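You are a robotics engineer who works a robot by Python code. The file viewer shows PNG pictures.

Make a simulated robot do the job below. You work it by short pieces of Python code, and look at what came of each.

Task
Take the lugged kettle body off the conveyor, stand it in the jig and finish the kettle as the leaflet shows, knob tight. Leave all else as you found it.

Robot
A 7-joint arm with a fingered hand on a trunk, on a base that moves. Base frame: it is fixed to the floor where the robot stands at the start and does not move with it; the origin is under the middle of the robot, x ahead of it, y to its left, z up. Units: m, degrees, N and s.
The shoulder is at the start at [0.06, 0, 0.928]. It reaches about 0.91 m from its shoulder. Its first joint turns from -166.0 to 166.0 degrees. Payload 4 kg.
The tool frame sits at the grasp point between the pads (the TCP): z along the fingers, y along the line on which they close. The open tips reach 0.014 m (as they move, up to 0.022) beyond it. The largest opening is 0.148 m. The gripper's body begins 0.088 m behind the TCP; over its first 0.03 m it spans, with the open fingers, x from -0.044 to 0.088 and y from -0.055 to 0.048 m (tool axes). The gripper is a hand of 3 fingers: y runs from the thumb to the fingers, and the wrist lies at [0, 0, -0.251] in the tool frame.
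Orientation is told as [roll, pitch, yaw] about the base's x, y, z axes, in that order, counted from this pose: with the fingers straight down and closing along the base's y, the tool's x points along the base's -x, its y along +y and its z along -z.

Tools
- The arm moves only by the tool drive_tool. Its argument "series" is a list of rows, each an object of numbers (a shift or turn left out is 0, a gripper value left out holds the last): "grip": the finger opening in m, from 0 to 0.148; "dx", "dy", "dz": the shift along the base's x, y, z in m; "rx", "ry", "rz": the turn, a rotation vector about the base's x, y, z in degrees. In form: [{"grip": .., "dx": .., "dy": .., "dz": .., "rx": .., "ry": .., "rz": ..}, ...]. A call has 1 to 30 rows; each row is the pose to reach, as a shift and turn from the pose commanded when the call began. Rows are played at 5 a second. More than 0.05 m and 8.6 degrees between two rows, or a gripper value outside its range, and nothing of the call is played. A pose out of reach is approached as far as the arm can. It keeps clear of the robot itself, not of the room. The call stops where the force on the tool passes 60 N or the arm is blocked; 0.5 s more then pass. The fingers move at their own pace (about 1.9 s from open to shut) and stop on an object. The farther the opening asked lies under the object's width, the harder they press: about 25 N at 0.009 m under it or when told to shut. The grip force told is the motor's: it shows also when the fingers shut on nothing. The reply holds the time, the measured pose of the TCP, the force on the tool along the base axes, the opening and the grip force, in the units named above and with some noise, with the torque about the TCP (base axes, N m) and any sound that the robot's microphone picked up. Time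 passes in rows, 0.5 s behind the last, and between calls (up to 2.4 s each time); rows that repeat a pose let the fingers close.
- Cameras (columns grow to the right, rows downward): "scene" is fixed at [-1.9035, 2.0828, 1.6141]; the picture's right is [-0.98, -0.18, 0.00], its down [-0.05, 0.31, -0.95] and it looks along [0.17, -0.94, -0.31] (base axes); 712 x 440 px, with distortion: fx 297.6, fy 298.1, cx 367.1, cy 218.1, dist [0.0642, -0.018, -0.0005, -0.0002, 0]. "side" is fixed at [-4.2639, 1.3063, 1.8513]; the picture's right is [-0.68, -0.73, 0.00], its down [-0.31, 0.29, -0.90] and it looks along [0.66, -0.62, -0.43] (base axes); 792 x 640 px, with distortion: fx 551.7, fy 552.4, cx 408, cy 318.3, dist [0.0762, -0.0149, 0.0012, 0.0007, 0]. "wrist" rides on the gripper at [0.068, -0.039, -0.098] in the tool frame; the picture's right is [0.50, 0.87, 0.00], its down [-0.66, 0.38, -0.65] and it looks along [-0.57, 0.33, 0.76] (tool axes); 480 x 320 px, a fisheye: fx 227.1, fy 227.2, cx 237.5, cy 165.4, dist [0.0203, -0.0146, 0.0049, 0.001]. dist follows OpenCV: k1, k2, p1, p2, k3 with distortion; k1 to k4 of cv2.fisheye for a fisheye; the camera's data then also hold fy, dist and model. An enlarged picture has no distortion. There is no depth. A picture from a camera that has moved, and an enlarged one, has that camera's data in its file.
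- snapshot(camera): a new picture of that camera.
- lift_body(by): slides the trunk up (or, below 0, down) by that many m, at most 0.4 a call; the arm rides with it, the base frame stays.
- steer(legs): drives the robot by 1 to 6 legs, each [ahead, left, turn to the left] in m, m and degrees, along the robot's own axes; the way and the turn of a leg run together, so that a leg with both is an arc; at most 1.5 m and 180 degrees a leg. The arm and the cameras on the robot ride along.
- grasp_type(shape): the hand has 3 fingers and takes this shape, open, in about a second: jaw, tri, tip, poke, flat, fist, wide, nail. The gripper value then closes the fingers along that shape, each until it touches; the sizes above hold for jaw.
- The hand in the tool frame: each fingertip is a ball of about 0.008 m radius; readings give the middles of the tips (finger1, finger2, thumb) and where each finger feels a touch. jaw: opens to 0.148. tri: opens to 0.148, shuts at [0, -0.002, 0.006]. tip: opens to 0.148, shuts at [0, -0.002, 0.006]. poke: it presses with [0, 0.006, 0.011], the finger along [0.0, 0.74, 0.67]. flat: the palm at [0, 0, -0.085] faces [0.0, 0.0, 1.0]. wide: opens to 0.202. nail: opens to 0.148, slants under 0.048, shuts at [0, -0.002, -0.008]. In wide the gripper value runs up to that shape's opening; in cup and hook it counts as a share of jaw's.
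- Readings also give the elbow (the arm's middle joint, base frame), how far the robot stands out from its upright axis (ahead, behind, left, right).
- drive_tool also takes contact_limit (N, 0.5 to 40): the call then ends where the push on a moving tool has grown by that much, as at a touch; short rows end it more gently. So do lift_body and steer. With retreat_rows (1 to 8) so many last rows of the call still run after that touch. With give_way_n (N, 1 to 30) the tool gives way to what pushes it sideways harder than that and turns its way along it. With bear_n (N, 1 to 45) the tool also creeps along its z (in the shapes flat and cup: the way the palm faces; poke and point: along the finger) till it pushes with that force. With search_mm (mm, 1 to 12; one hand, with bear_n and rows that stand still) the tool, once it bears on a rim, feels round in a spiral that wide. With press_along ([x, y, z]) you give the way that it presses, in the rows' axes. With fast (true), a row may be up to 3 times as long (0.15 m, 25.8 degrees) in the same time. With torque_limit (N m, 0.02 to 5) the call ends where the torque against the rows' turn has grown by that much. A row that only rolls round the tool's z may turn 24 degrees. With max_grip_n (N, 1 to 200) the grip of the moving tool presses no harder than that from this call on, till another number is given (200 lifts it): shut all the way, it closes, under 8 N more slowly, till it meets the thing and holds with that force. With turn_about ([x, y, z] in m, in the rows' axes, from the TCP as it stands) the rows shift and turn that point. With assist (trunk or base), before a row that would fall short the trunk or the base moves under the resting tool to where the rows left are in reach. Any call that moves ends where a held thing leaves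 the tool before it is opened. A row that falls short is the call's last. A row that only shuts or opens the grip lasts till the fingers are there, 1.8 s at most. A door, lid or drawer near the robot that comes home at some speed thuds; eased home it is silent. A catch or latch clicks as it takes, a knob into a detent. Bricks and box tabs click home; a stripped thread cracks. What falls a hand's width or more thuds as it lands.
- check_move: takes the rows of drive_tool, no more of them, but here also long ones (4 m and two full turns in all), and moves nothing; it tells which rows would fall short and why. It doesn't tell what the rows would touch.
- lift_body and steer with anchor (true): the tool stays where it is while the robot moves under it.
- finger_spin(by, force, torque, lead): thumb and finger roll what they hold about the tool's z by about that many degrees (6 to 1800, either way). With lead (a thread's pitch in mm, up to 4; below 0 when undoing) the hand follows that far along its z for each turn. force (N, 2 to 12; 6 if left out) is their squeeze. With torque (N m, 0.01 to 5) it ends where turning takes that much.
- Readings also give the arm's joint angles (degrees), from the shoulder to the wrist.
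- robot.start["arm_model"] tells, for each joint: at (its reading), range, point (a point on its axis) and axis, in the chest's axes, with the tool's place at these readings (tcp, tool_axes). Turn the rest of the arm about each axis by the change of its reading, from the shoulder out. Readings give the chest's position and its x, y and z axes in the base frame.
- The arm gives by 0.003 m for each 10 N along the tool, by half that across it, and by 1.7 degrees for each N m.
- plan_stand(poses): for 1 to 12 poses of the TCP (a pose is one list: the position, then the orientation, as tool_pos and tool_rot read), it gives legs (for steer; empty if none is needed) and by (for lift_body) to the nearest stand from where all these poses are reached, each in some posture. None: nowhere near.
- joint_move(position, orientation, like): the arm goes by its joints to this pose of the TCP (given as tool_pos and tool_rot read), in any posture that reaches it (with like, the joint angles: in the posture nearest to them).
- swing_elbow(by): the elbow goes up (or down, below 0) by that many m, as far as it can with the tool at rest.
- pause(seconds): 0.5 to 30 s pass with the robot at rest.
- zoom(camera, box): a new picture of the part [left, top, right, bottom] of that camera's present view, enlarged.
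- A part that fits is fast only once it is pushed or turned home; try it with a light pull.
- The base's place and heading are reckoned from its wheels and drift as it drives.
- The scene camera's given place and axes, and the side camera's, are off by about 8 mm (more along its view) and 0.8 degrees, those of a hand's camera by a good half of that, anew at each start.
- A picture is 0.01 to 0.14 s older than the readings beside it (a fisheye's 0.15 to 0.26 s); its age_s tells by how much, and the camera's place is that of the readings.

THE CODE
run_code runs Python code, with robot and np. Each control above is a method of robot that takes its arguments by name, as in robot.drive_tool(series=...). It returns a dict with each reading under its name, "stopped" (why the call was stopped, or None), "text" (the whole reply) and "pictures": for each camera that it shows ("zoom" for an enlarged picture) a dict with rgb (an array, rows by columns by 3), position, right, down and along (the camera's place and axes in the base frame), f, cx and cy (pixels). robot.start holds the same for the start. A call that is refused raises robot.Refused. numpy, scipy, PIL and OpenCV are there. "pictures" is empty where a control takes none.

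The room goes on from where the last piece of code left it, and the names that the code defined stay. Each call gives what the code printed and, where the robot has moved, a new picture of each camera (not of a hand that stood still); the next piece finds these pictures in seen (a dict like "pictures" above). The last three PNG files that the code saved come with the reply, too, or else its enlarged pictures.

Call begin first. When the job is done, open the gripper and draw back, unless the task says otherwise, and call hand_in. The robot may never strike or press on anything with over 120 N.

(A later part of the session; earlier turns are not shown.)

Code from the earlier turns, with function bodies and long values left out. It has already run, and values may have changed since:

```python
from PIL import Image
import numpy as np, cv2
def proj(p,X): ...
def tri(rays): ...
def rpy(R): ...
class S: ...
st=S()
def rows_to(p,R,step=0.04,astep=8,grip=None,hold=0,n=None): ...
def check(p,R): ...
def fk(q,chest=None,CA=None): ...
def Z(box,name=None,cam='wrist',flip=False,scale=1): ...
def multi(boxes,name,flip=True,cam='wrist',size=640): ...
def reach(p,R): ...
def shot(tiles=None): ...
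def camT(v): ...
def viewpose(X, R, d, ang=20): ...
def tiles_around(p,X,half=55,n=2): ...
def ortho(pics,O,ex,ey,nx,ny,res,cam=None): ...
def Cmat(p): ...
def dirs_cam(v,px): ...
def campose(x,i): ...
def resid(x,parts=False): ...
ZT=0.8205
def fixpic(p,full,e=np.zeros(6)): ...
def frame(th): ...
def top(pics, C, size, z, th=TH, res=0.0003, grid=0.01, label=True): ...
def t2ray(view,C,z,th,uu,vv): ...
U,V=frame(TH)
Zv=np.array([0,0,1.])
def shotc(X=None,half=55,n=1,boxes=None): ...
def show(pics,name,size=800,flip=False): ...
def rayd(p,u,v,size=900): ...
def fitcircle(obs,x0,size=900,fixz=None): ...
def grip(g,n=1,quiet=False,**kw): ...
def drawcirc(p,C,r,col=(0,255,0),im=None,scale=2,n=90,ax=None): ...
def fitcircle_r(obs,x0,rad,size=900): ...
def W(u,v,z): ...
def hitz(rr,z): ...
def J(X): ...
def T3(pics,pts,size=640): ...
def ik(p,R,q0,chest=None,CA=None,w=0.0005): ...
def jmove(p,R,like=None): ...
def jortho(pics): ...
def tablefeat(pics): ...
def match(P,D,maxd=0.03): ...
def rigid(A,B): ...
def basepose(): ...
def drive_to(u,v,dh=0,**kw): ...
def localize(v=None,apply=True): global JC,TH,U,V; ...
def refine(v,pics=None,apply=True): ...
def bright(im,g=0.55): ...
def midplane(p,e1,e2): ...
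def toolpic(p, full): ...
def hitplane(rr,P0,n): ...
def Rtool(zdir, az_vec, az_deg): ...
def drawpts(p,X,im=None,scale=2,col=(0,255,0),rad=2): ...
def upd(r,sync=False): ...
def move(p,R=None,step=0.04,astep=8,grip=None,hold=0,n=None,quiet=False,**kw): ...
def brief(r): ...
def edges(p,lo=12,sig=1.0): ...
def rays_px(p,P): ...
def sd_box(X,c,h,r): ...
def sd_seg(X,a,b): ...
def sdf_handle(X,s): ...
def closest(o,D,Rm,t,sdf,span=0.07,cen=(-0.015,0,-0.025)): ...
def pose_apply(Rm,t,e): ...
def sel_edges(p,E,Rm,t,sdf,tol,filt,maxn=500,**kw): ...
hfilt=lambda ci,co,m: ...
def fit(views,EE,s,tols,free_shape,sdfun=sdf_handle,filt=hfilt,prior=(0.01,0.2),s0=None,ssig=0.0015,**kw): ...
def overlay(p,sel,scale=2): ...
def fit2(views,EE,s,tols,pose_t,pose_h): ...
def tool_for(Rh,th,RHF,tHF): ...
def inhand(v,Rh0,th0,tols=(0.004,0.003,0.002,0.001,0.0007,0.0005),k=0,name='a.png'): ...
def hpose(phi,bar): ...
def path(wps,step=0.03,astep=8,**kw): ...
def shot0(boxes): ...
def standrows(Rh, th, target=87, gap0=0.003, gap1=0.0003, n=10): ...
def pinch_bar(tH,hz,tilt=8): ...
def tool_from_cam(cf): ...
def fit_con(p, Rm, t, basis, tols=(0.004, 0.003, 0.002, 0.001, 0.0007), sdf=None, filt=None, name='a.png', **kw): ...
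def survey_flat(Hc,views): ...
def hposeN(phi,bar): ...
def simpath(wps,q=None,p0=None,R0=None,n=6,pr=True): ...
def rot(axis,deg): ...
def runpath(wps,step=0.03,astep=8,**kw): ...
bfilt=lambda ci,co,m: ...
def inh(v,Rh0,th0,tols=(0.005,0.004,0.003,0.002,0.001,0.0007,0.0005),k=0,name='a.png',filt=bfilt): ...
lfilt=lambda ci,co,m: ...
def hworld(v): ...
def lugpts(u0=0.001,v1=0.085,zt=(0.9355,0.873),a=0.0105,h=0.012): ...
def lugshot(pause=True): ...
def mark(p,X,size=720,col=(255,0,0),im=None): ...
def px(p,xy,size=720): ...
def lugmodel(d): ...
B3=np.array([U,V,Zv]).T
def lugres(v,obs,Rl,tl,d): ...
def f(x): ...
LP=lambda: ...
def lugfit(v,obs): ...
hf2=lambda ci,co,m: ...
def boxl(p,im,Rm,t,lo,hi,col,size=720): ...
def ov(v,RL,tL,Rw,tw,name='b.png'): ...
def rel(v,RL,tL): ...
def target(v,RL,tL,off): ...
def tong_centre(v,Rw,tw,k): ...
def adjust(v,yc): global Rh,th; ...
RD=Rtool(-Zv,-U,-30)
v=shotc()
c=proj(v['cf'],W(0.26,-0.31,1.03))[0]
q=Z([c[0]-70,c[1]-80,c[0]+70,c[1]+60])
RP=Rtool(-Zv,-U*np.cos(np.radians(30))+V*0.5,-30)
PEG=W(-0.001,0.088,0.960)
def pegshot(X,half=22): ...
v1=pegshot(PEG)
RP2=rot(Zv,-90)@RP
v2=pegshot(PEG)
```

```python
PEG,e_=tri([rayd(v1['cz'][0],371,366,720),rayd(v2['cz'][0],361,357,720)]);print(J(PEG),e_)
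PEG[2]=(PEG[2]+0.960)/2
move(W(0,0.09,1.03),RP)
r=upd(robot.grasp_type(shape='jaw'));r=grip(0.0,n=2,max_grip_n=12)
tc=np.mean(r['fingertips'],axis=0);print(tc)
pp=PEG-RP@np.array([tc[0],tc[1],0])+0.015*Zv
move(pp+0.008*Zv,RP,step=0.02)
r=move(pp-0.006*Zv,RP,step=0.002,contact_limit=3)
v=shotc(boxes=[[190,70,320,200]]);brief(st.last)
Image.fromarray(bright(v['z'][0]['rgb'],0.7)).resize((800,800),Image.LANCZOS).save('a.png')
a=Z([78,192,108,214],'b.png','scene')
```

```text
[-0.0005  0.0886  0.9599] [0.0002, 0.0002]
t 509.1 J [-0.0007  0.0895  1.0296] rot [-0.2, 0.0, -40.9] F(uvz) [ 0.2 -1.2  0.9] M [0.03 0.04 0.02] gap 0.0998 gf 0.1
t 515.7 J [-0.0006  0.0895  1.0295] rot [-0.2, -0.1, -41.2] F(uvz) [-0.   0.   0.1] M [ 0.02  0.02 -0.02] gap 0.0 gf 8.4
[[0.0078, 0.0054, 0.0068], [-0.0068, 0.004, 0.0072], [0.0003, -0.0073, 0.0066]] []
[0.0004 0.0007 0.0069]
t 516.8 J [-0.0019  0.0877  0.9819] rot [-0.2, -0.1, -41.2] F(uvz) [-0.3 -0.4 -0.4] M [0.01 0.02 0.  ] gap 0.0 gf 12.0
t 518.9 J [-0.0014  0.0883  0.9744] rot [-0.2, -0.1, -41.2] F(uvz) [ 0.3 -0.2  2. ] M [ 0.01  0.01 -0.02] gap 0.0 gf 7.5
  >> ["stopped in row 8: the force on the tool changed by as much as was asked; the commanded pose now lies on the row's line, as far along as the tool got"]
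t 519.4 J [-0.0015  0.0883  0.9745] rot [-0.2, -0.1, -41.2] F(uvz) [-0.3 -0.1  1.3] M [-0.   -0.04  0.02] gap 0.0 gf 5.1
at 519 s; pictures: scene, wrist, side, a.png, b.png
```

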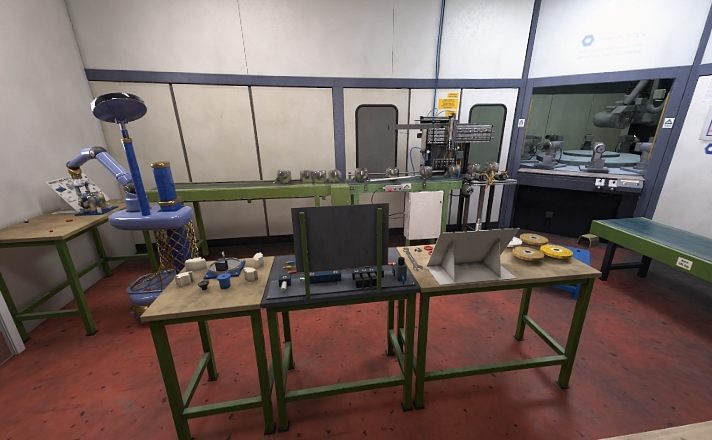

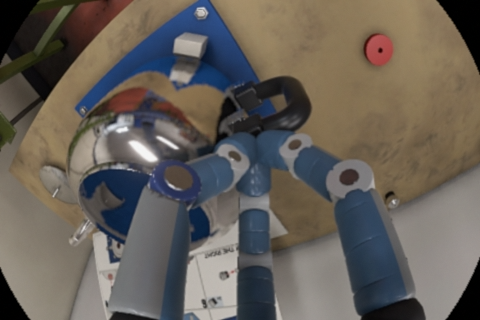

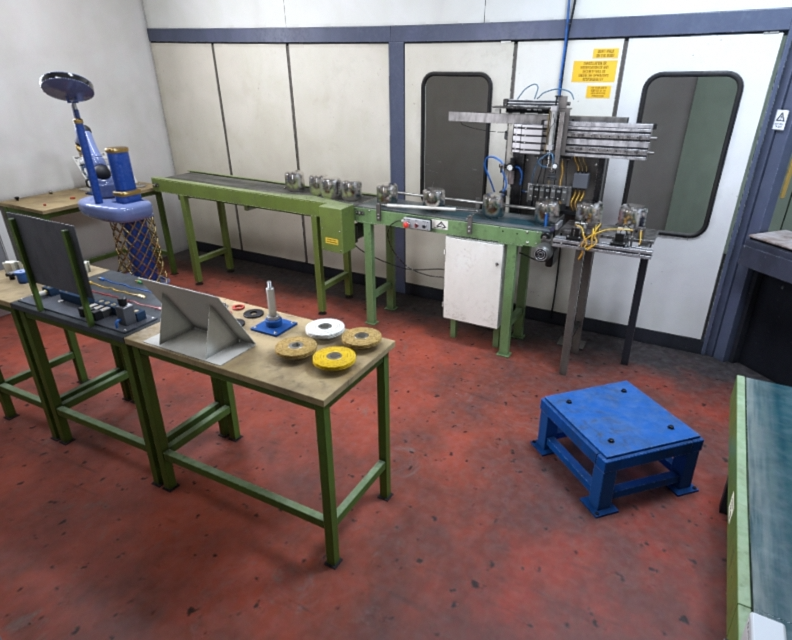

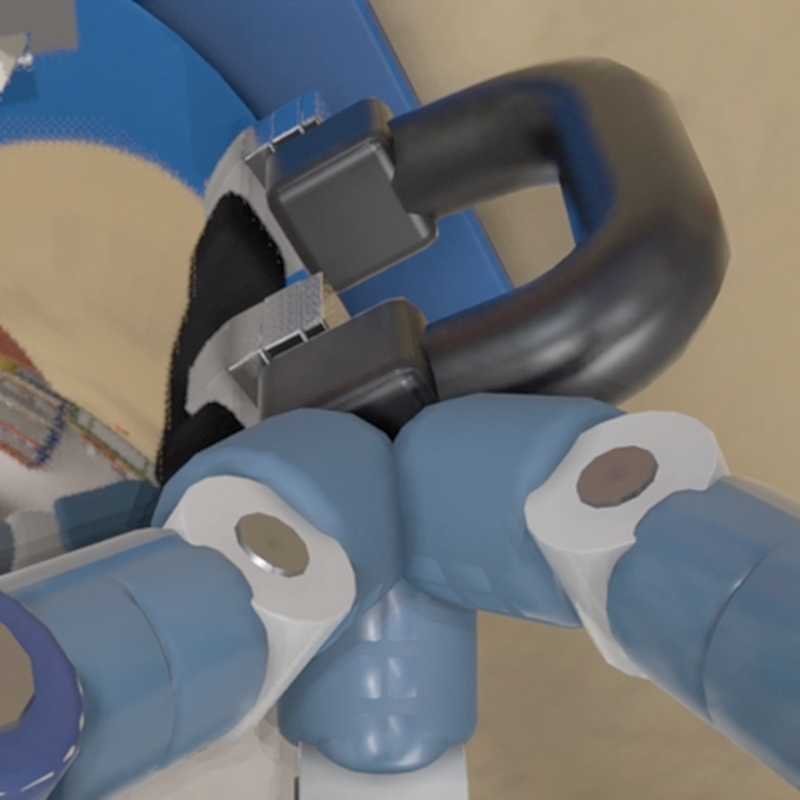

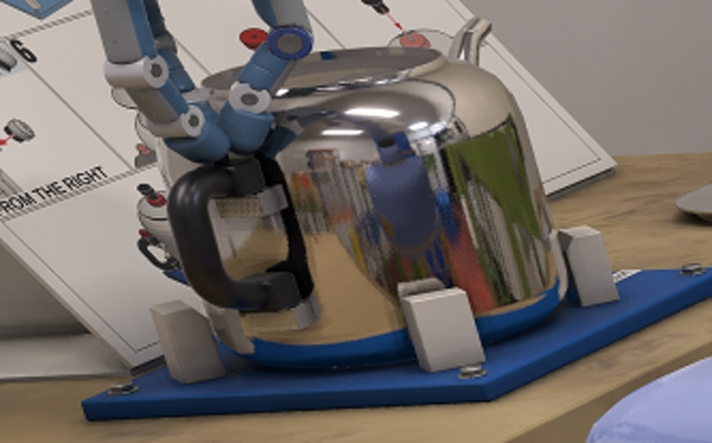

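```python
def push(d,lim,n=8):
    r=move(st.p+d,st.R,n=n,contact_limit=lim);r2=upd(robot.pause(seconds=0.6));brief(r2);print(r2['fingertips']);return r
r=push(-0.006*Zv,8)
a=Z([78,192,108,214],'a.png','scene')
r=push(-0.006*Zv-0.0005*V,7)
a=Z([78,192,108,214],'b.png','scene')
v=shot0([[190,70,320,200]])
Image.fromarray(bright(v['z'][0]['rgb'],0.7)).resize((800,800),Image.LANCZOS).save('c.png')
```

```text
t 521.5 J [-0.0016  0.0886  0.9744] rot [-0.1, -0.2, -41.2] F(uvz) [ 0.8 -0.8  3.6] M [-0.01 -0.04  0.03] gap 0.0 gf 5.0
  >> ['heard: snap', "stopped in row 8: the force on the tool changed by as much as was asked; the commanded pose now lies on the row's line, as far along as the tool got"]
t 522.1 J [-0.0016  0.0886  0.9744] rot [-0.1, -0.2, -41.2] F(uvz) [ 0.5 -0.4  3.6] M [ 0.01 -0.03  0.01] gap 0.0 gf 5.5
[[0.0056, 0.0042, 0.0063], [-0.0051, 0.0037, 0.0063], [0.0001, -0.0046, 0.0062]]
t 523.9 J [-0.0021  0.0881  0.9738] rot [-0.1, -0.1, -41.2] F(uvz) [-0.2 -1.1  4.3] M [-0.01 -0.01  0.01] gap 0.0 gf 7.4
  >> ["stopped in row 6: the force on the tool changed by as much as was asked; the commanded pose now lies on the row's line, as far along as the tool got"]
t 524.5 J [-0.0021  0.0884  0.9737] rot [-0.1, -0.1, -41.2] F(uvz) [ 0.1 -0.4  3.1] M [ 0.02 -0.01 -0.03] gap 0.0 gf 11.6
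[[0.0053, 0.0036, 0.0048], [-0.0039, 0.0029, 0.006], [0.0003, -0.0041, 0.0065]]
at 524 s; pictures: scene, wrist, side, a.png, b.png, c.png
```

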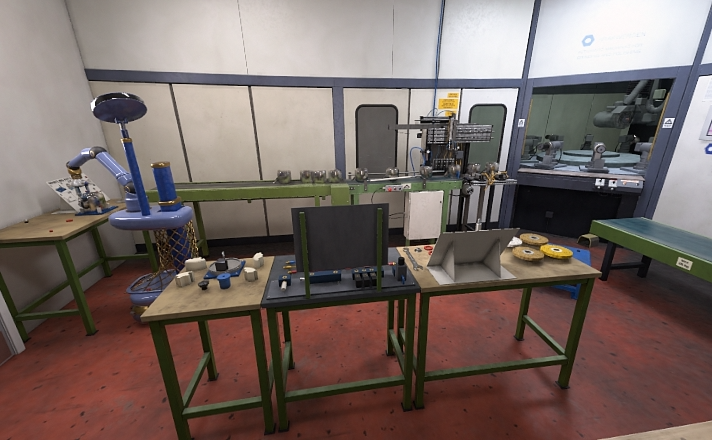

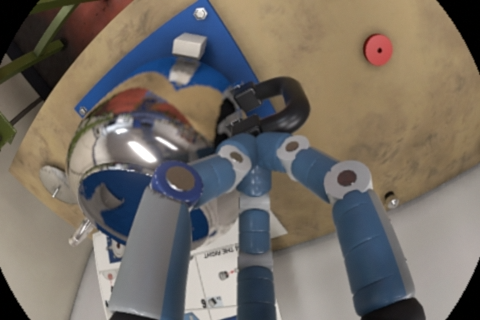

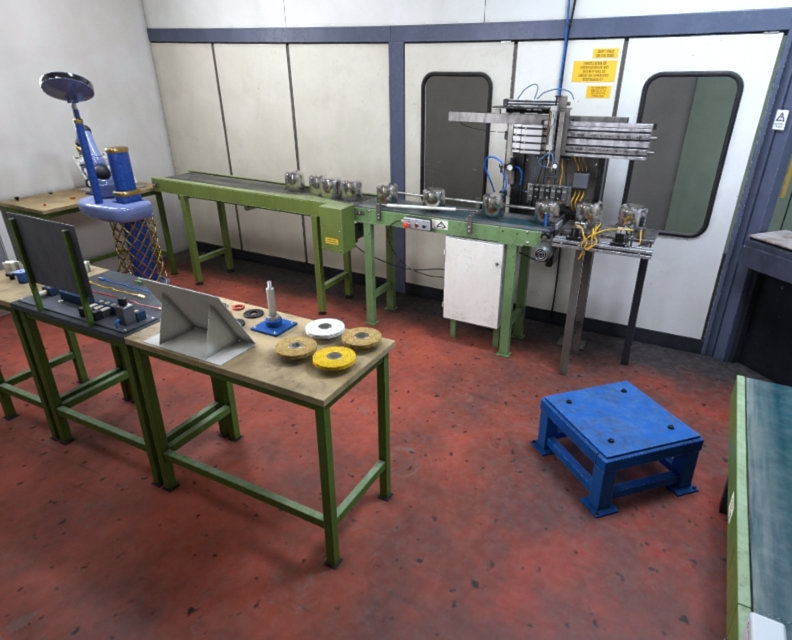

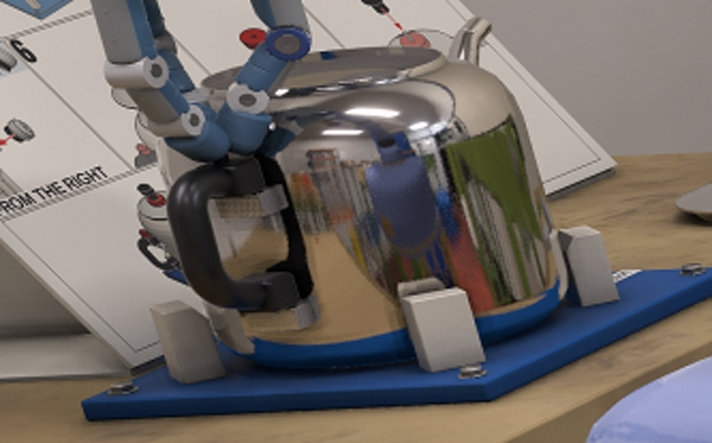

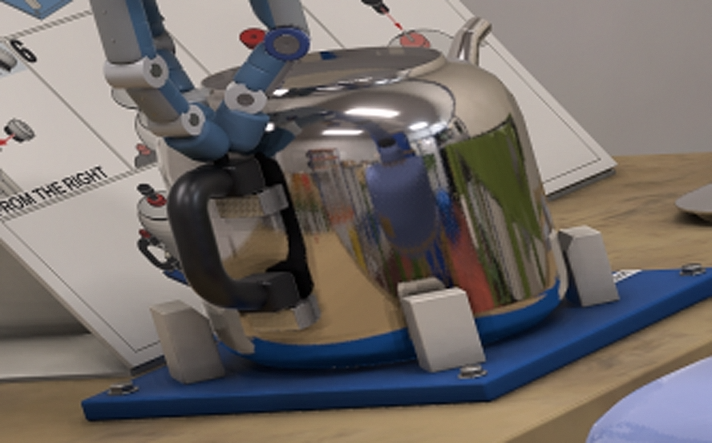

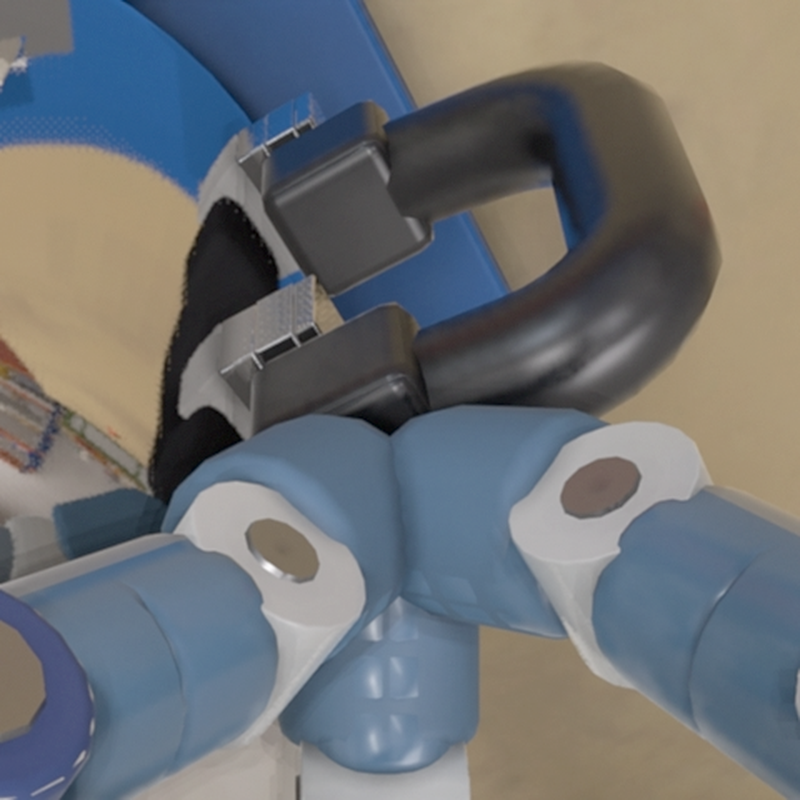

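```python
move(st.p+0.05*Zv,st.R,step=0.02)
r=upd(robot.grasp_type(shape='nail'));grip(0.045,quiet=True,max_grip_n=5)
CAP=W(-0.016,0.479,ZT+0.006)
runpath([(W(0,0.2,1.02),RP),(W(-0.016,0.479,0.95),RP),(W(-0.016,0.479,0.87),RP)],step=0.03)
v1=pegshot(CAP)
runpath([(W(-0.016,0.479,0.87),rot(Zv,-100)@RP)],step=0.03)
v2=pegshot(CAP);print(st.last['joint angles'])
Image.fromarray(np.hstack([mark(q['cz'][0],[CAP]) for q in (v1,v2)])).save('a.png')
c=proj(seen['side'],CAP)[0];a=Z([c[0]-4,c[1]-3.5,c[0]+4,c[1]+3],'b.png','side')
```

```text
t 525.6 J [0.0001 0.0891 1.0211] rot [-0.2, -0.2, -41.2] F(uvz) [-0.3 -0.2  0. ] M [-0.02  0.02  0.03] gap 0.0 gf 11.6
t 533.2 J [-0.0167  0.4797  0.869 ] rot [-0.2, -0.1, -41.2] F(uvz) [-0.5 -0.3 -0.4] M [-0.   -0.03  0.02] gap 0.0466 gf 0.1
t 536.6 J [-0.0169  0.4788  0.8679] rot [-0.2, -0.1, -141.2] F(uvz) [ 0.2 -0.5  0. ] M [-0.02  0.03  0.02] gap 0.0466 gf 0.0
[-35.6, 40.2, -20.2, 95.3, 17.8, 47.8, 77.6]
at 537 s; pictures: scene, wrist, side, a.png, b.png
```

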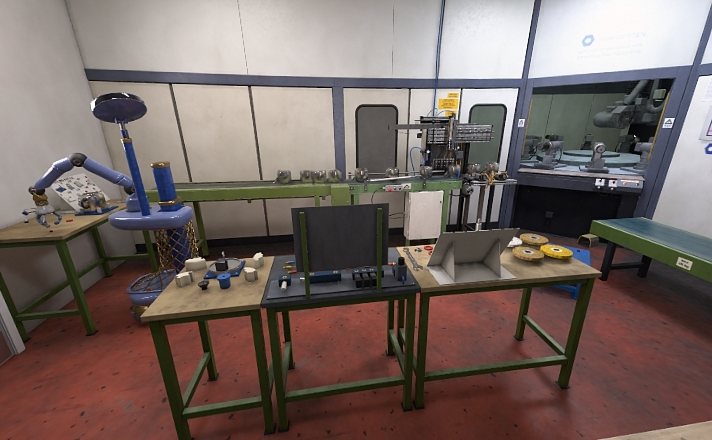

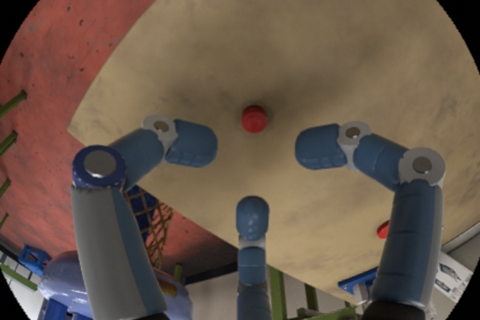

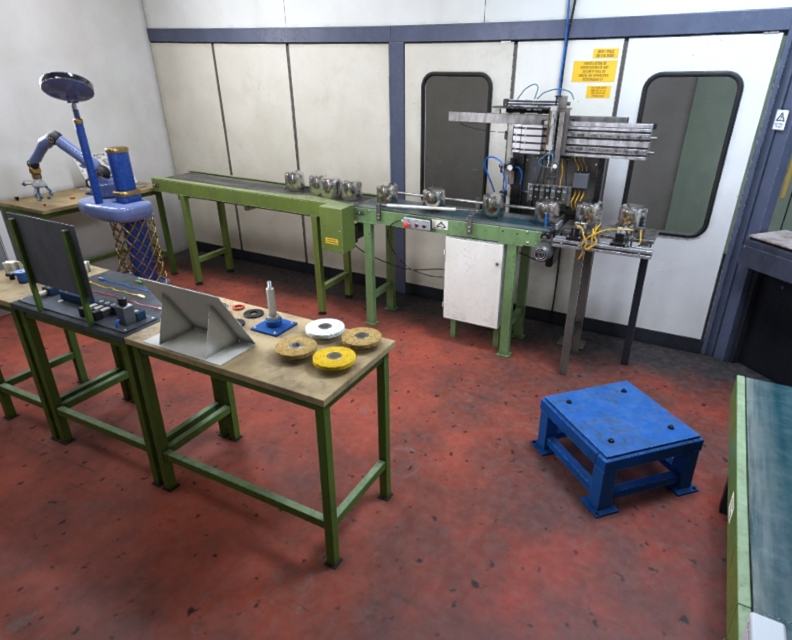

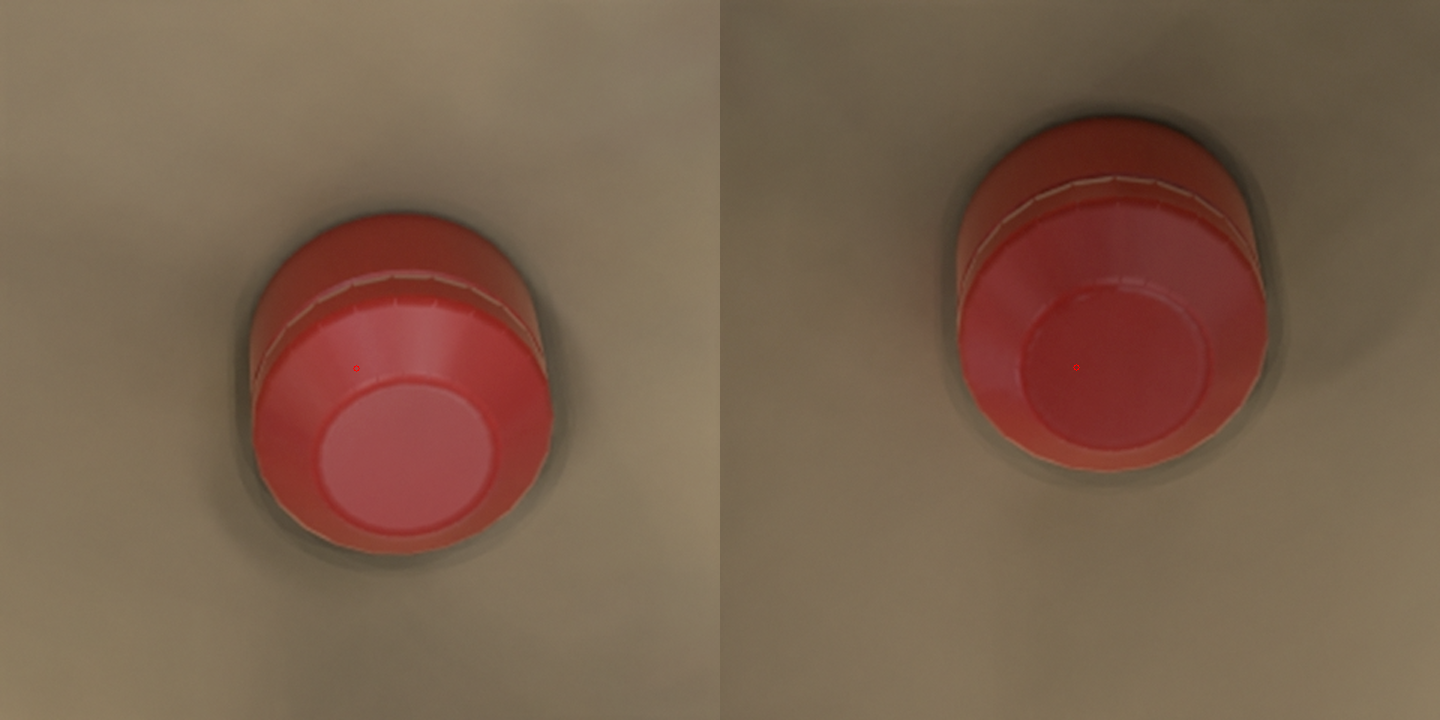

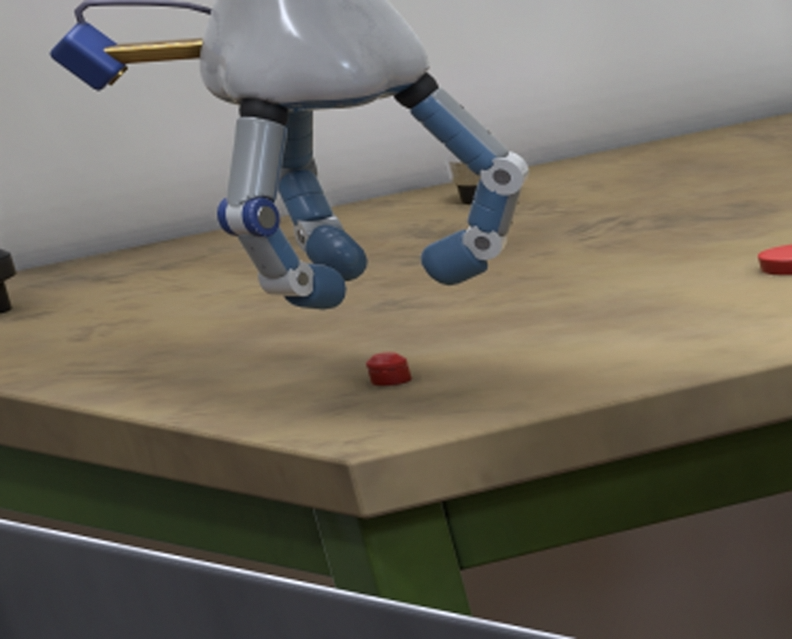

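```python
top_,e_=tri([rayd(v1['cz'][0],407,457,720),rayd(v2['cz'][0],396,368,720)]);print(J(top_),e_)
sh_,e_=tri([rayd(v1['cz'][0],403,426,720),rayd(v2['cz'][0],393,336,720)]);print(J(sh_),e_)
def hz_pt(p,x,y,z,size=720):
    o,d=rayd(p,x,y,size);return o+d*(z-o[2])/d[2]
a=hz_pt(v1['cz'][0],254,426,sh_[2]);b=hz_pt(v1['cz'][0],553,426,sh_[2]);print('dia',np.linalg.norm(a-b))
rc=np.linalg.norm(a-b)/2
for vv,pts in ((v1,[(398,213),(401,275),(402,300)]),(v2,[(392,115),(393,178),(394,202)])):
    for x,y in pts:
        o,d=rayd(vv['cz'][0],x,y,720);hd=np.hypot(*d[:2]);s=(np.linalg.norm((sh_-o)[:2])-rc)/hd;print(round((o+d*s)[2]-ZT,4),end=' ')
    print()
```

```text
[-0.0125  0.4802  0.832 ] [0.0001, 0.0001]
[-0.0125  0.4802  0.8287] [0.0001, 0.0001]
dia 0.01706800953684162
-0.0007 0.0064 0.0092 
-0.0013 0.0062 0.0089
at 537 s; pictures: none, as the robot has not moved
```

```python
CAP=top_.copy();CAP[2]=ZT
grip(0.03,quiet=True)
move(CAP+0.012*Zv,st.R,step=0.015)
r=move(CAP-0.004*Zv,st.R,step=0.002,contact_limit=2.5)
v=shotc(boxes=[[205,120,305,220]]);print(st.last['fingertips']);brief(st.last)
pt,Rt=tool_from_cam(v['cf']);tc=np.mean(st.last['fingertips'],axis=0)
c=pt+Rt@tc;c[2]=top_[2]
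Image.fromarray(mark(v['cz'][0],[c],size=900,col=(0,255,0))).save('a.png')
```

```text
t 539.7 J [-0.011   0.4807  0.8314] rot [-0.2, 0.1, -141.1] F(uvz) [-0.4 -0.5  0.1] M [ 0.02 -0.01 -0.01] gap 0.0301 gf 0.1
t 541.9 J [-0.0134  0.4806  0.8202] rot [-0.2, 0.1, -141.1] F(uvz) [-0.1  1.2  1.3] M [-0.02 -0.05  0.01] gap 0.0303 gf 0.1 ('touch', [[0.0159, 0.0106, 0.0], None, None])
  >> ["stopped in row 8: the force on the tool changed by as much as was asked; the commanded pose now lies on the row's line, as far along as the tool got"]
[[0.0193, 0.0111, -0.0079], [-0.0193, 0.011, -0.008], [0.0005, -0.0234, -0.0081]]
t 542.4 J [-0.0129  0.4793  0.8195] rot [-0.2, 0.1, -141.1] F(uvz) [0.5 0.1 0.8] M [ 0.01 -0.01  0.  ] gap 0.03 gf 0.1 ('touch', [[0.0159, 0.0105, -0.0003], None, None])
at 542 s; pictures: scene, wrist, side, a.png
```

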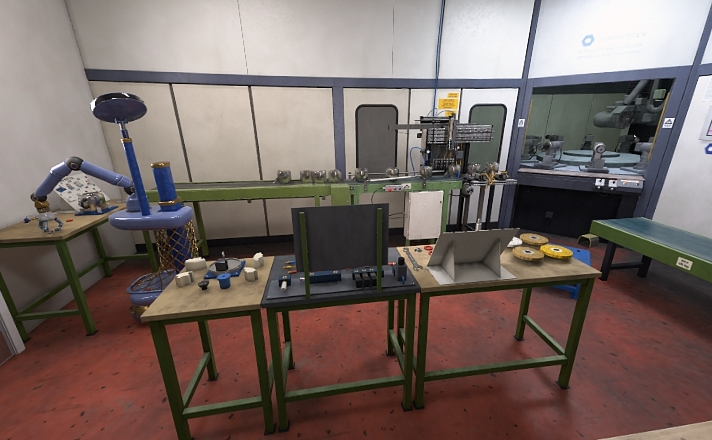

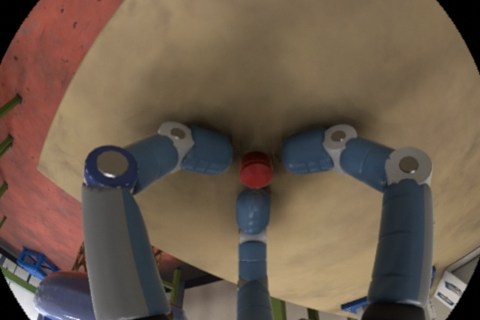

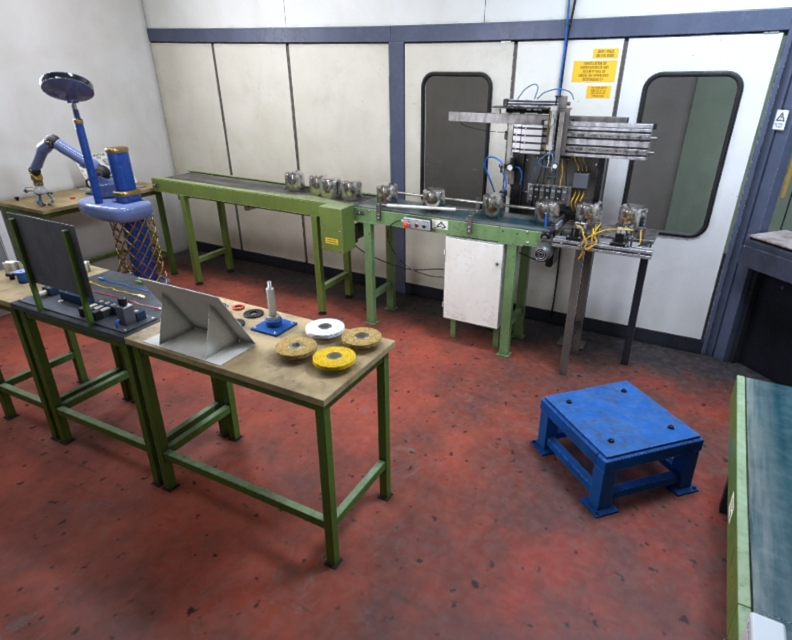

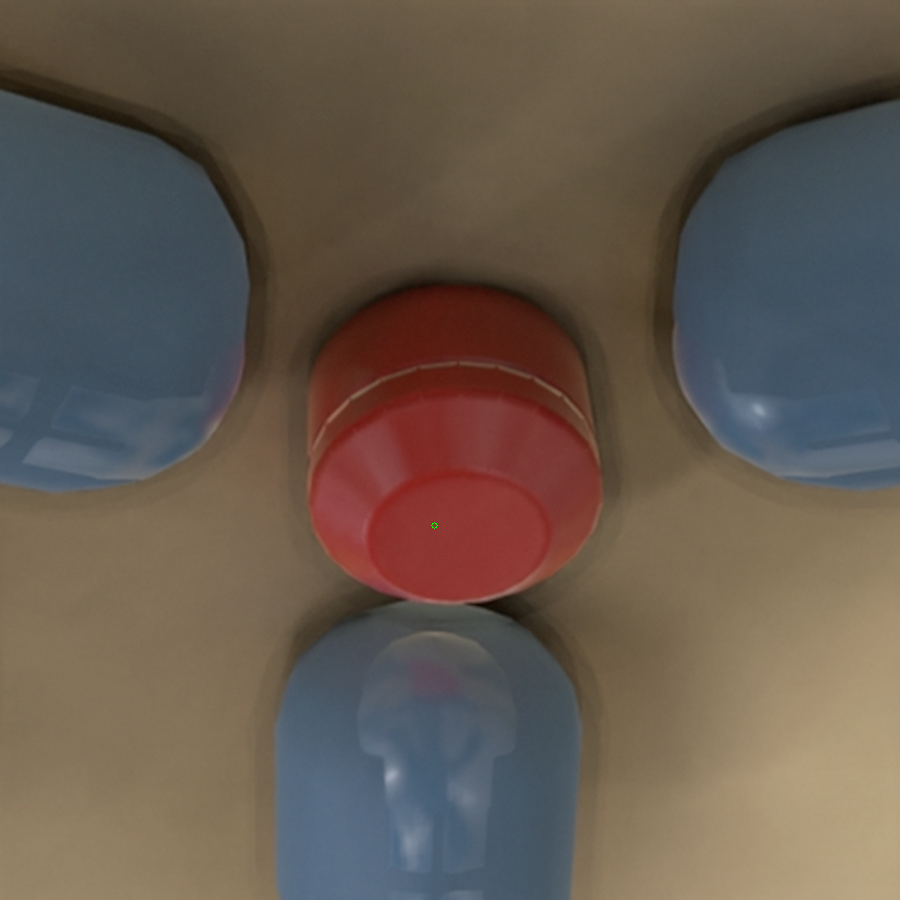

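```python
r=robot.drive_tool(series=[{'grip':0.0}]*3,max_grip_n=5,bear_n=2);upd(r,True);brief(r);print(r['fingertips'])
r=upd(robot.pause(seconds=1.0));brief(r);print(r['fingertips'])
move(st.p+0.02*Zv,st.R,step=0.006)
v=shotc(boxes=[[220,135,290,205]]);print(st.last['fingertips']);brief(st.last)
Image.fromarray(bright(v['z'][0]['rgb'],0.7)).resize((900,900),Image.LANCZOS).save('a.png')
c=proj(seen['side'],CAP+0.02*Zv)[0];a=Z([c[0]-6,c[1]-5,c[0]+6,c[1]+4],'b.png','side')
```

```text
t 544.0 J [-0.0131  0.4792  0.8191] rot [-0.2, 0.1, -141.1] F(uvz) [-0.3  0.2  0.3] M [-0.03  0.03 -0.01] gap 0.0142 gf 5.4 ('touch', [[0.0075, 0.0034, -0.0077], [-0.0075, 0.0045, -0.0083], [-0.0012, -0.0093, -0.0077]])
[[0.0117, 0.0069, -0.009], [-0.0115, 0.0064, -0.0082], [-0.0004, -0.0147, -0.009]]
t 545.0 J [-0.0131  0.4792  0.8192] rot [-0.2, 0.1, -141.1] F(uvz) [ 0.  -0.1  0.8] M [ 0.02  0.   -0.01] gap 0.0141 gf 4.9 ('touch', [[0.0065, 0.0043, -0.0082], [-0.0085, 0.0037, -0.0081], [-0.001, -0.0089, -0.0077]])
[[0.0117, 0.0069, -0.009], [-0.0115, 0.0064, -0.0082], [0.0003, -0.015, -0.0089]]
t 546.2 J [-0.0119  0.4811  0.839 ] rot [-0.2, 0.1, -141.1] F(uvz) [0.  0.  0.5] M [-0.01  0.01  0.04] gap 0.014 gf 5.1 ('touch', [[0.0073, 0.0038, -0.0079], [-0.0076, 0.0042, -0.0078], [-0.0006, -0.0089, -0.0079]])
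[[0.0117, 0.0069, -0.009], [-0.0117, 0.007, -0.0082], [0.0003, -0.015, -0.0089]]
t 546.7 J [-0.0118  0.4809  0.8388] rot [-0.2, 0.1, -141.1] F(uvz) [-0.2  0.4  0.4] M [ 0.01 -0.    0.02] gap 0.014 gf 4.7 ('touch', [[0.0079, 0.0045, -0.0086], [-0.0068, 0.0032, -0.0074], [-0.0013, -0.0088, -0.0081]])
at 547 s; pictures: scene, wrist, side, a.png, b.png
```

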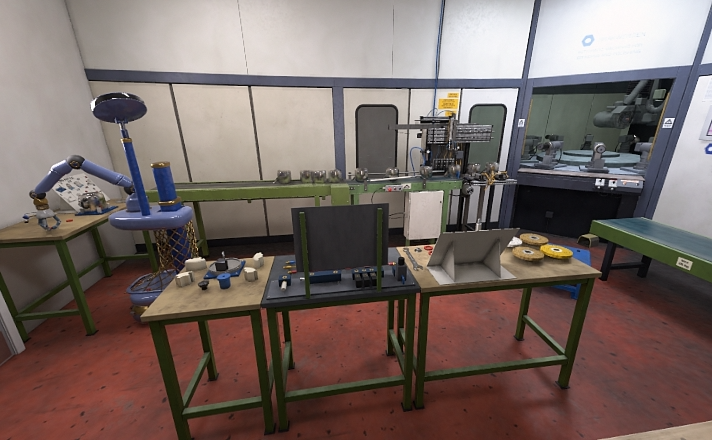

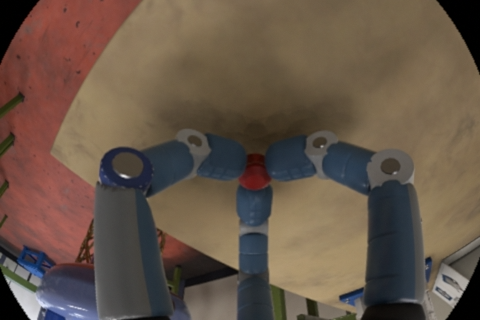

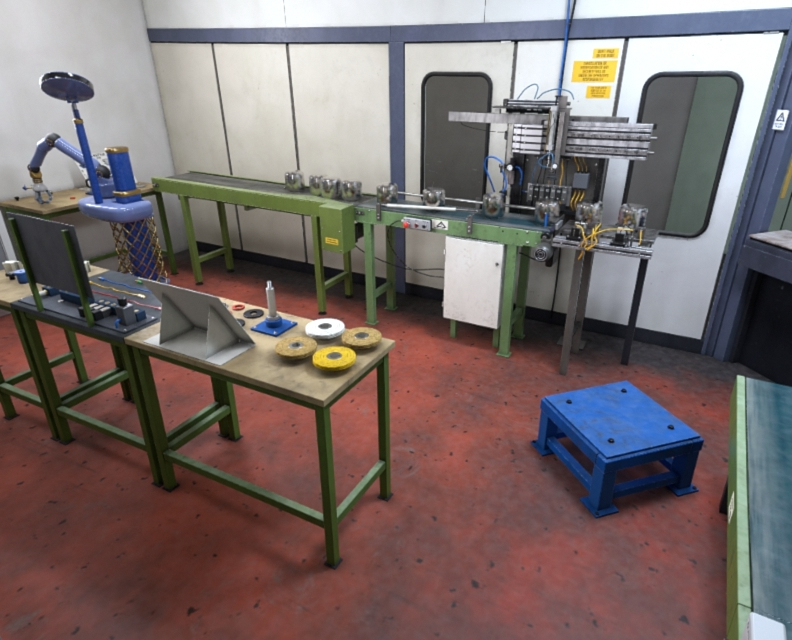

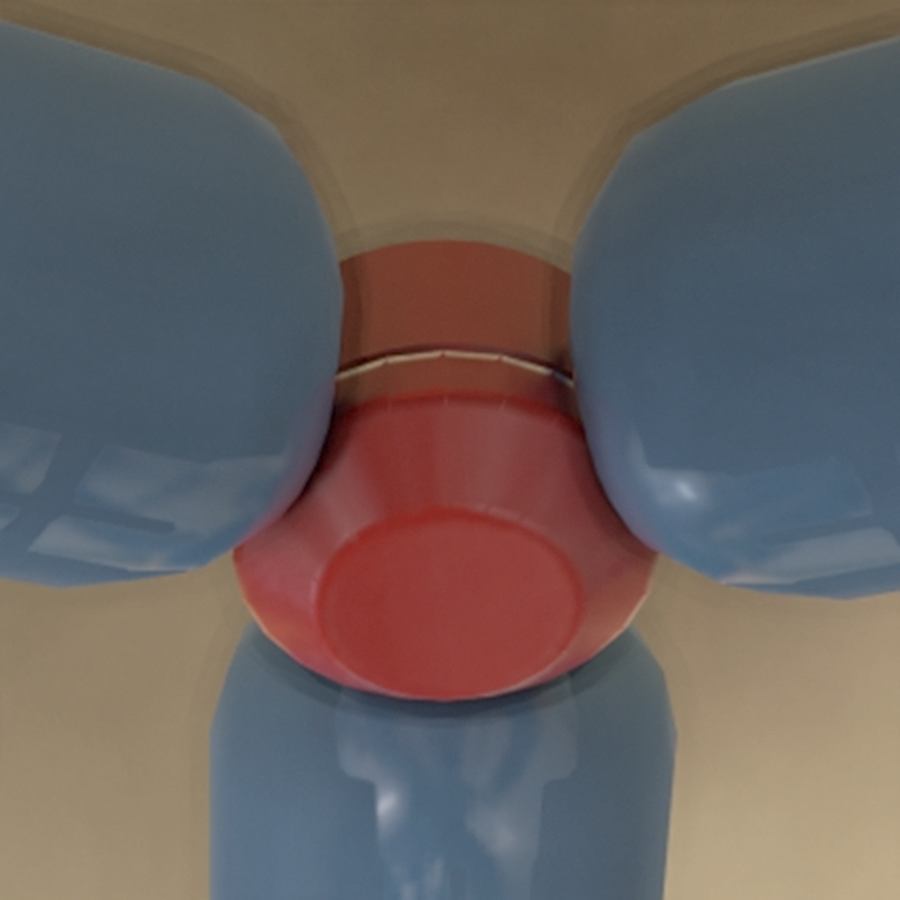

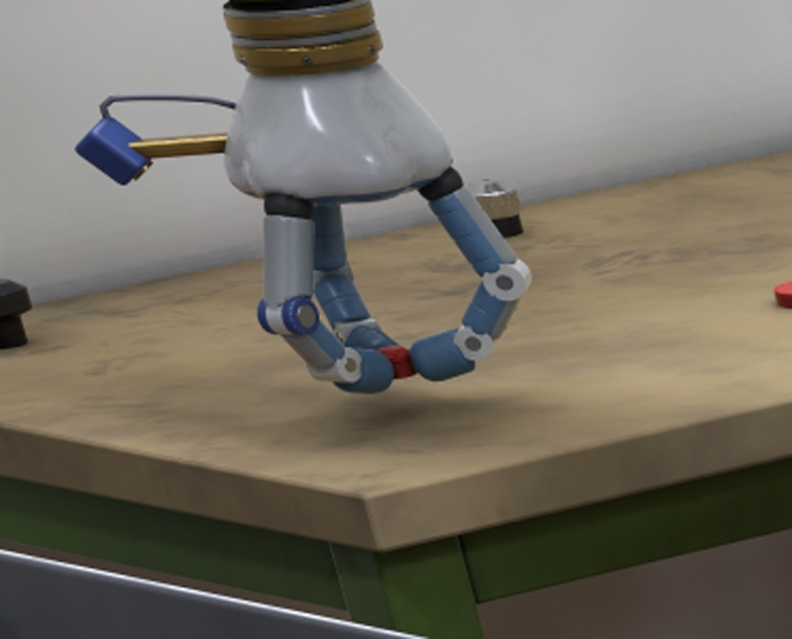

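```python
pT=toolpic(v['z'][0],v['full']);o,d=rayd(pT,450,605,900);capT=o+d*(-0.0135-o[2])/d[2];print('cap top in tool',capT)
runpath([(W(-0.01,0.45,0.93),RP2),(W(0,0.2,1.0),RP2),(PEG+0.025*Zv,RP2),(PEG+0.016*Zv,RP2)],step=0.025)
BX=[205,110,305,210]
v1=shotc(boxes=[BX])
runpath([(PEG+0.022*Zv,rot(Zv,20)@RP2),(PEG+0.022*Zv,rot(Zv,-20)@RP),(PEG+0.016*Zv,RP)])
v2=shotc(boxes=[BX]);brief(st.last)
Image.fromarray(np.hstack([mark(q['cz'][0],[PEG],col=(0,255,0)) for q in (v1,v2)])).save('a.png')
```

```text
cap top in tool [-0.0001  0.0004 -0.0135]
t 551.4 J [-0.0023  0.0892  0.976 ] rot [0.1, 0.1, -131.1] F(uvz) [ 0.4 -0.  -0.7] M [-0.01 -0.01 -0.02] gap 0.014 gf 4.8 ('touch', [[0.0067, 0.0032, -0.0077], [-0.0078, 0.0034, -0.0082], [-0.0009, -0.0087, -0.0092]])
t 554.9 J [-0.0018  0.0895  0.9747] rot [0.0, 0.0, -40.6] F(uvz) [ 0.4 -0.8 -0.6] M [ 0.    0.01 -0.01] gap 0.014 gf 5.2 ('touch', [[0.0077, 0.0032, -0.0088], [-0.0074, 0.0031, -0.0077], [-0.0013, -0.0095, -0.0082]])
t 555.4 J [-0.0016  0.0905  0.9757] rot [0.0, 0.1, -40.8] F(uvz) [-0.4 -0.  -0.3] M [ 0.    0.01 -0.02] gap 0.014 gf 5.1 ('touch', [[0.0068, 0.0034, -0.0075], [-0.0083, 0.0029, -0.0084], [-0.0013, -0.009, -0.0092]])
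at 555 s; pictures: scene, wrist, side, a.png
```

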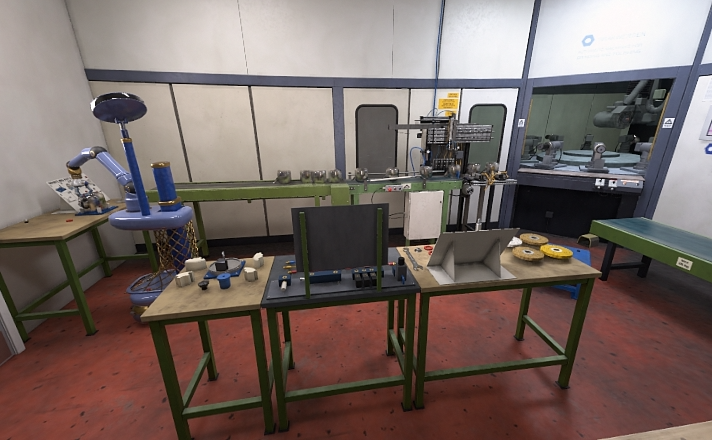

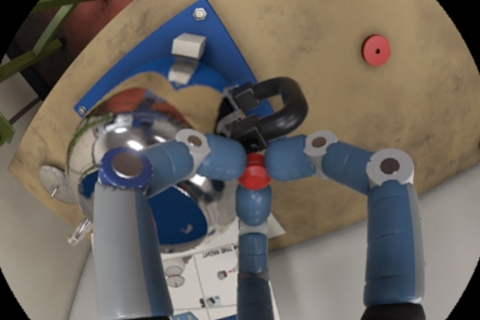

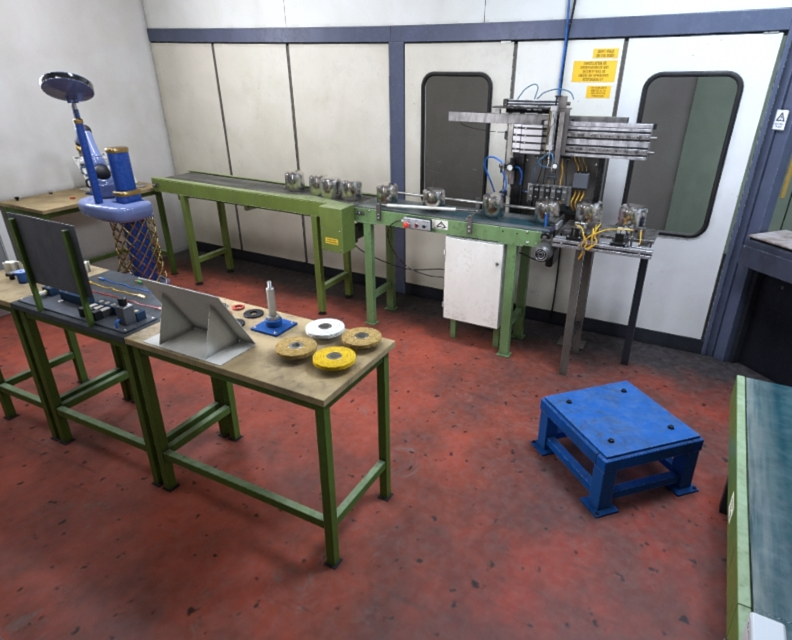

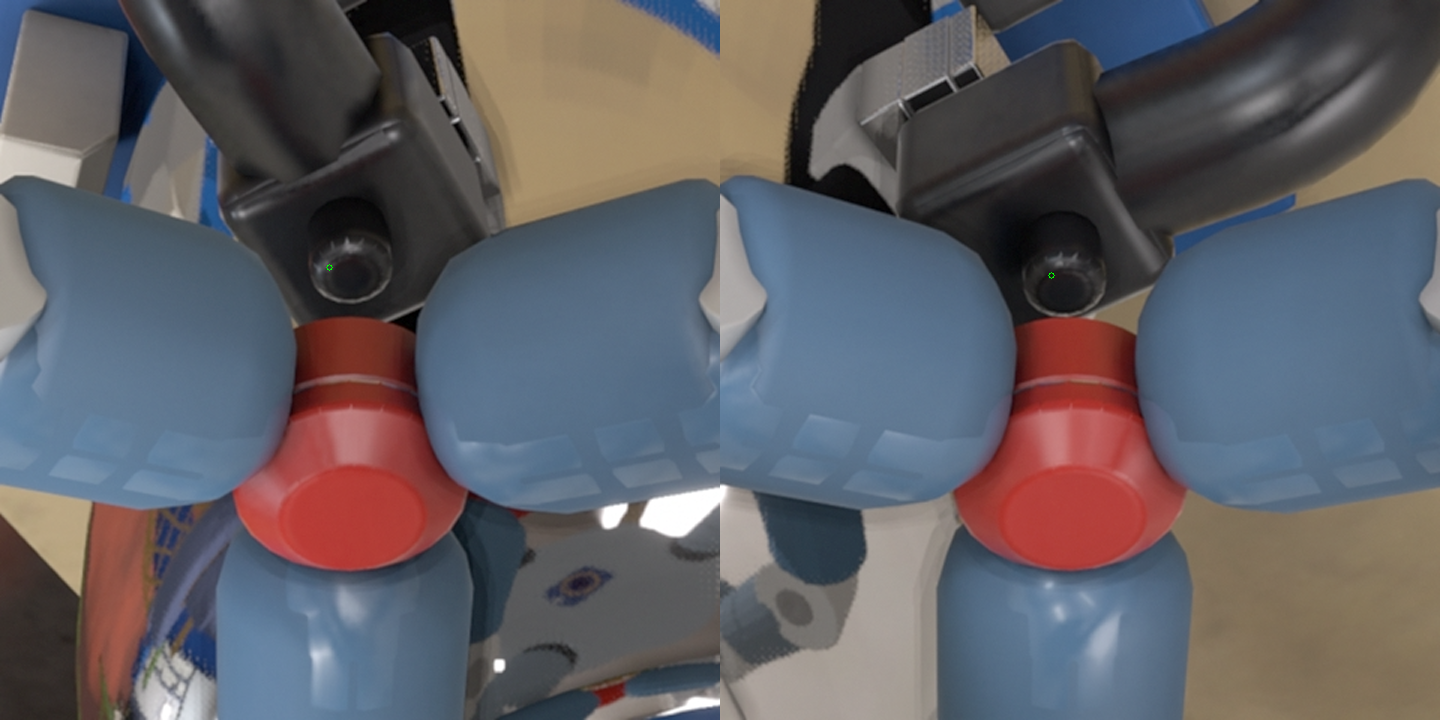

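```python
P2,e_=tri([rayd(v1['cz'][0],351,276,720),rayd(v2['cz'][0],343,288,720)]);print(J(P2),e_)
for q,xy in ((v1,(351,276)),(v2,(343,288))):
    pt,Rt=tool_from_cam(q['cf']);pT=toolpic(q['z'][0],q['full'])
    o,d=rayd(pT,352,517,720);capT=o+d*(-0.0135-o[2])/d[2]
    o,d=rayd(pT,*xy,720);zt=0.016;pg_=o+d*(zt-o[2])/d[2]
    print('cap',capT,'peg',pg_,'offset uv',np.round((Rt@(pg_-capT))@B3*1000,2),J(pt),J(q['pos']))
off=Rt@(pg_-capT);off[2]=0
```

```text
[0.001  0.0885 0.9612] [0.0008, 0.0008]
cap [-0.0002  0.0002 -0.0135] peg [0.0001 0.0018 0.016 ] offset uv [  1.18  -1.28 -29.5 ] [-0.0001  0.0886  0.9764] [-0.0023  0.0894  0.9763]
cap [-0.0002  0.0002 -0.0135] peg [-0.0013  0.0018  0.016 ] offset uv [  1.97  -0.02 -29.5 ] [-0.0007  0.0889  0.9756] [-0.0016  0.0905  0.9757]
at 555 s; pictures: none, as the robot has not moved
```

```python
move(st.p+0.0017*U+0.0001*V-0.012*Zv,st.R,step=0.004)
v=shotc(boxes=[BX]);Image.fromarray(mark(v['cz'][0],[PEG],col=(0,255,0))).save('a.png')
r=move(st.p-0.011*Zv,st.R,step=0.001,contact_limit=2)
v=shotc(boxes=[BX]);brief(st.last);Image.fromarray(mark(v['cz'][0],[PEG],col=(0,255,0))).save('b.png')
c=proj(seen['scene'],PEG)[0];a=Z([c[0]-9,c[1]-7,c[0]+9,c[1]+5],'c.png','scene')
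```

```text
t 556.4 J [0.0018 0.0888 0.9629] rot [0.1, 0.1, -40.8] F(uvz) [-0.4 -0.7 -0.5] M [-0.01 -0.04  0.02] gap 0.014 gf 5.2 ('touch', [[0.0076, 0.0034, -0.0078], [-0.0075, 0.0037, -0.0088], [-0.001, -0.01, -0.0092]])
t 559.5 J [0.0008 0.0898 0.9541] rot [0.1, 0.1, -40.8] F(uvz) [ 0.4 -0.   2.2] M [0.01 0.01 0.01] gap 0.0142 gf 5.3 ('touch', [[0.0081, 0.004, -0.0064], [-0.0077, 0.0029, -0.0087], [-0.0007, -0.0096, -0.0091]])
t 560.0 J [0.0008 0.0898 0.9541] rot [0.1, 0.1, -40.8] F(uvz) [0.3 0.2 1.8] M [-0.01  0.03  0.  ] gap 0.0142 gf 5.3 ('touch', [[0.0078, 0.0043, -0.0062], [-0.0082, 0.0027, -0.0099], [-0.0007, -0.0092, -0.0089]])
at 560 s; pictures: scene, wrist, side, a.png, b.png, c.png
```

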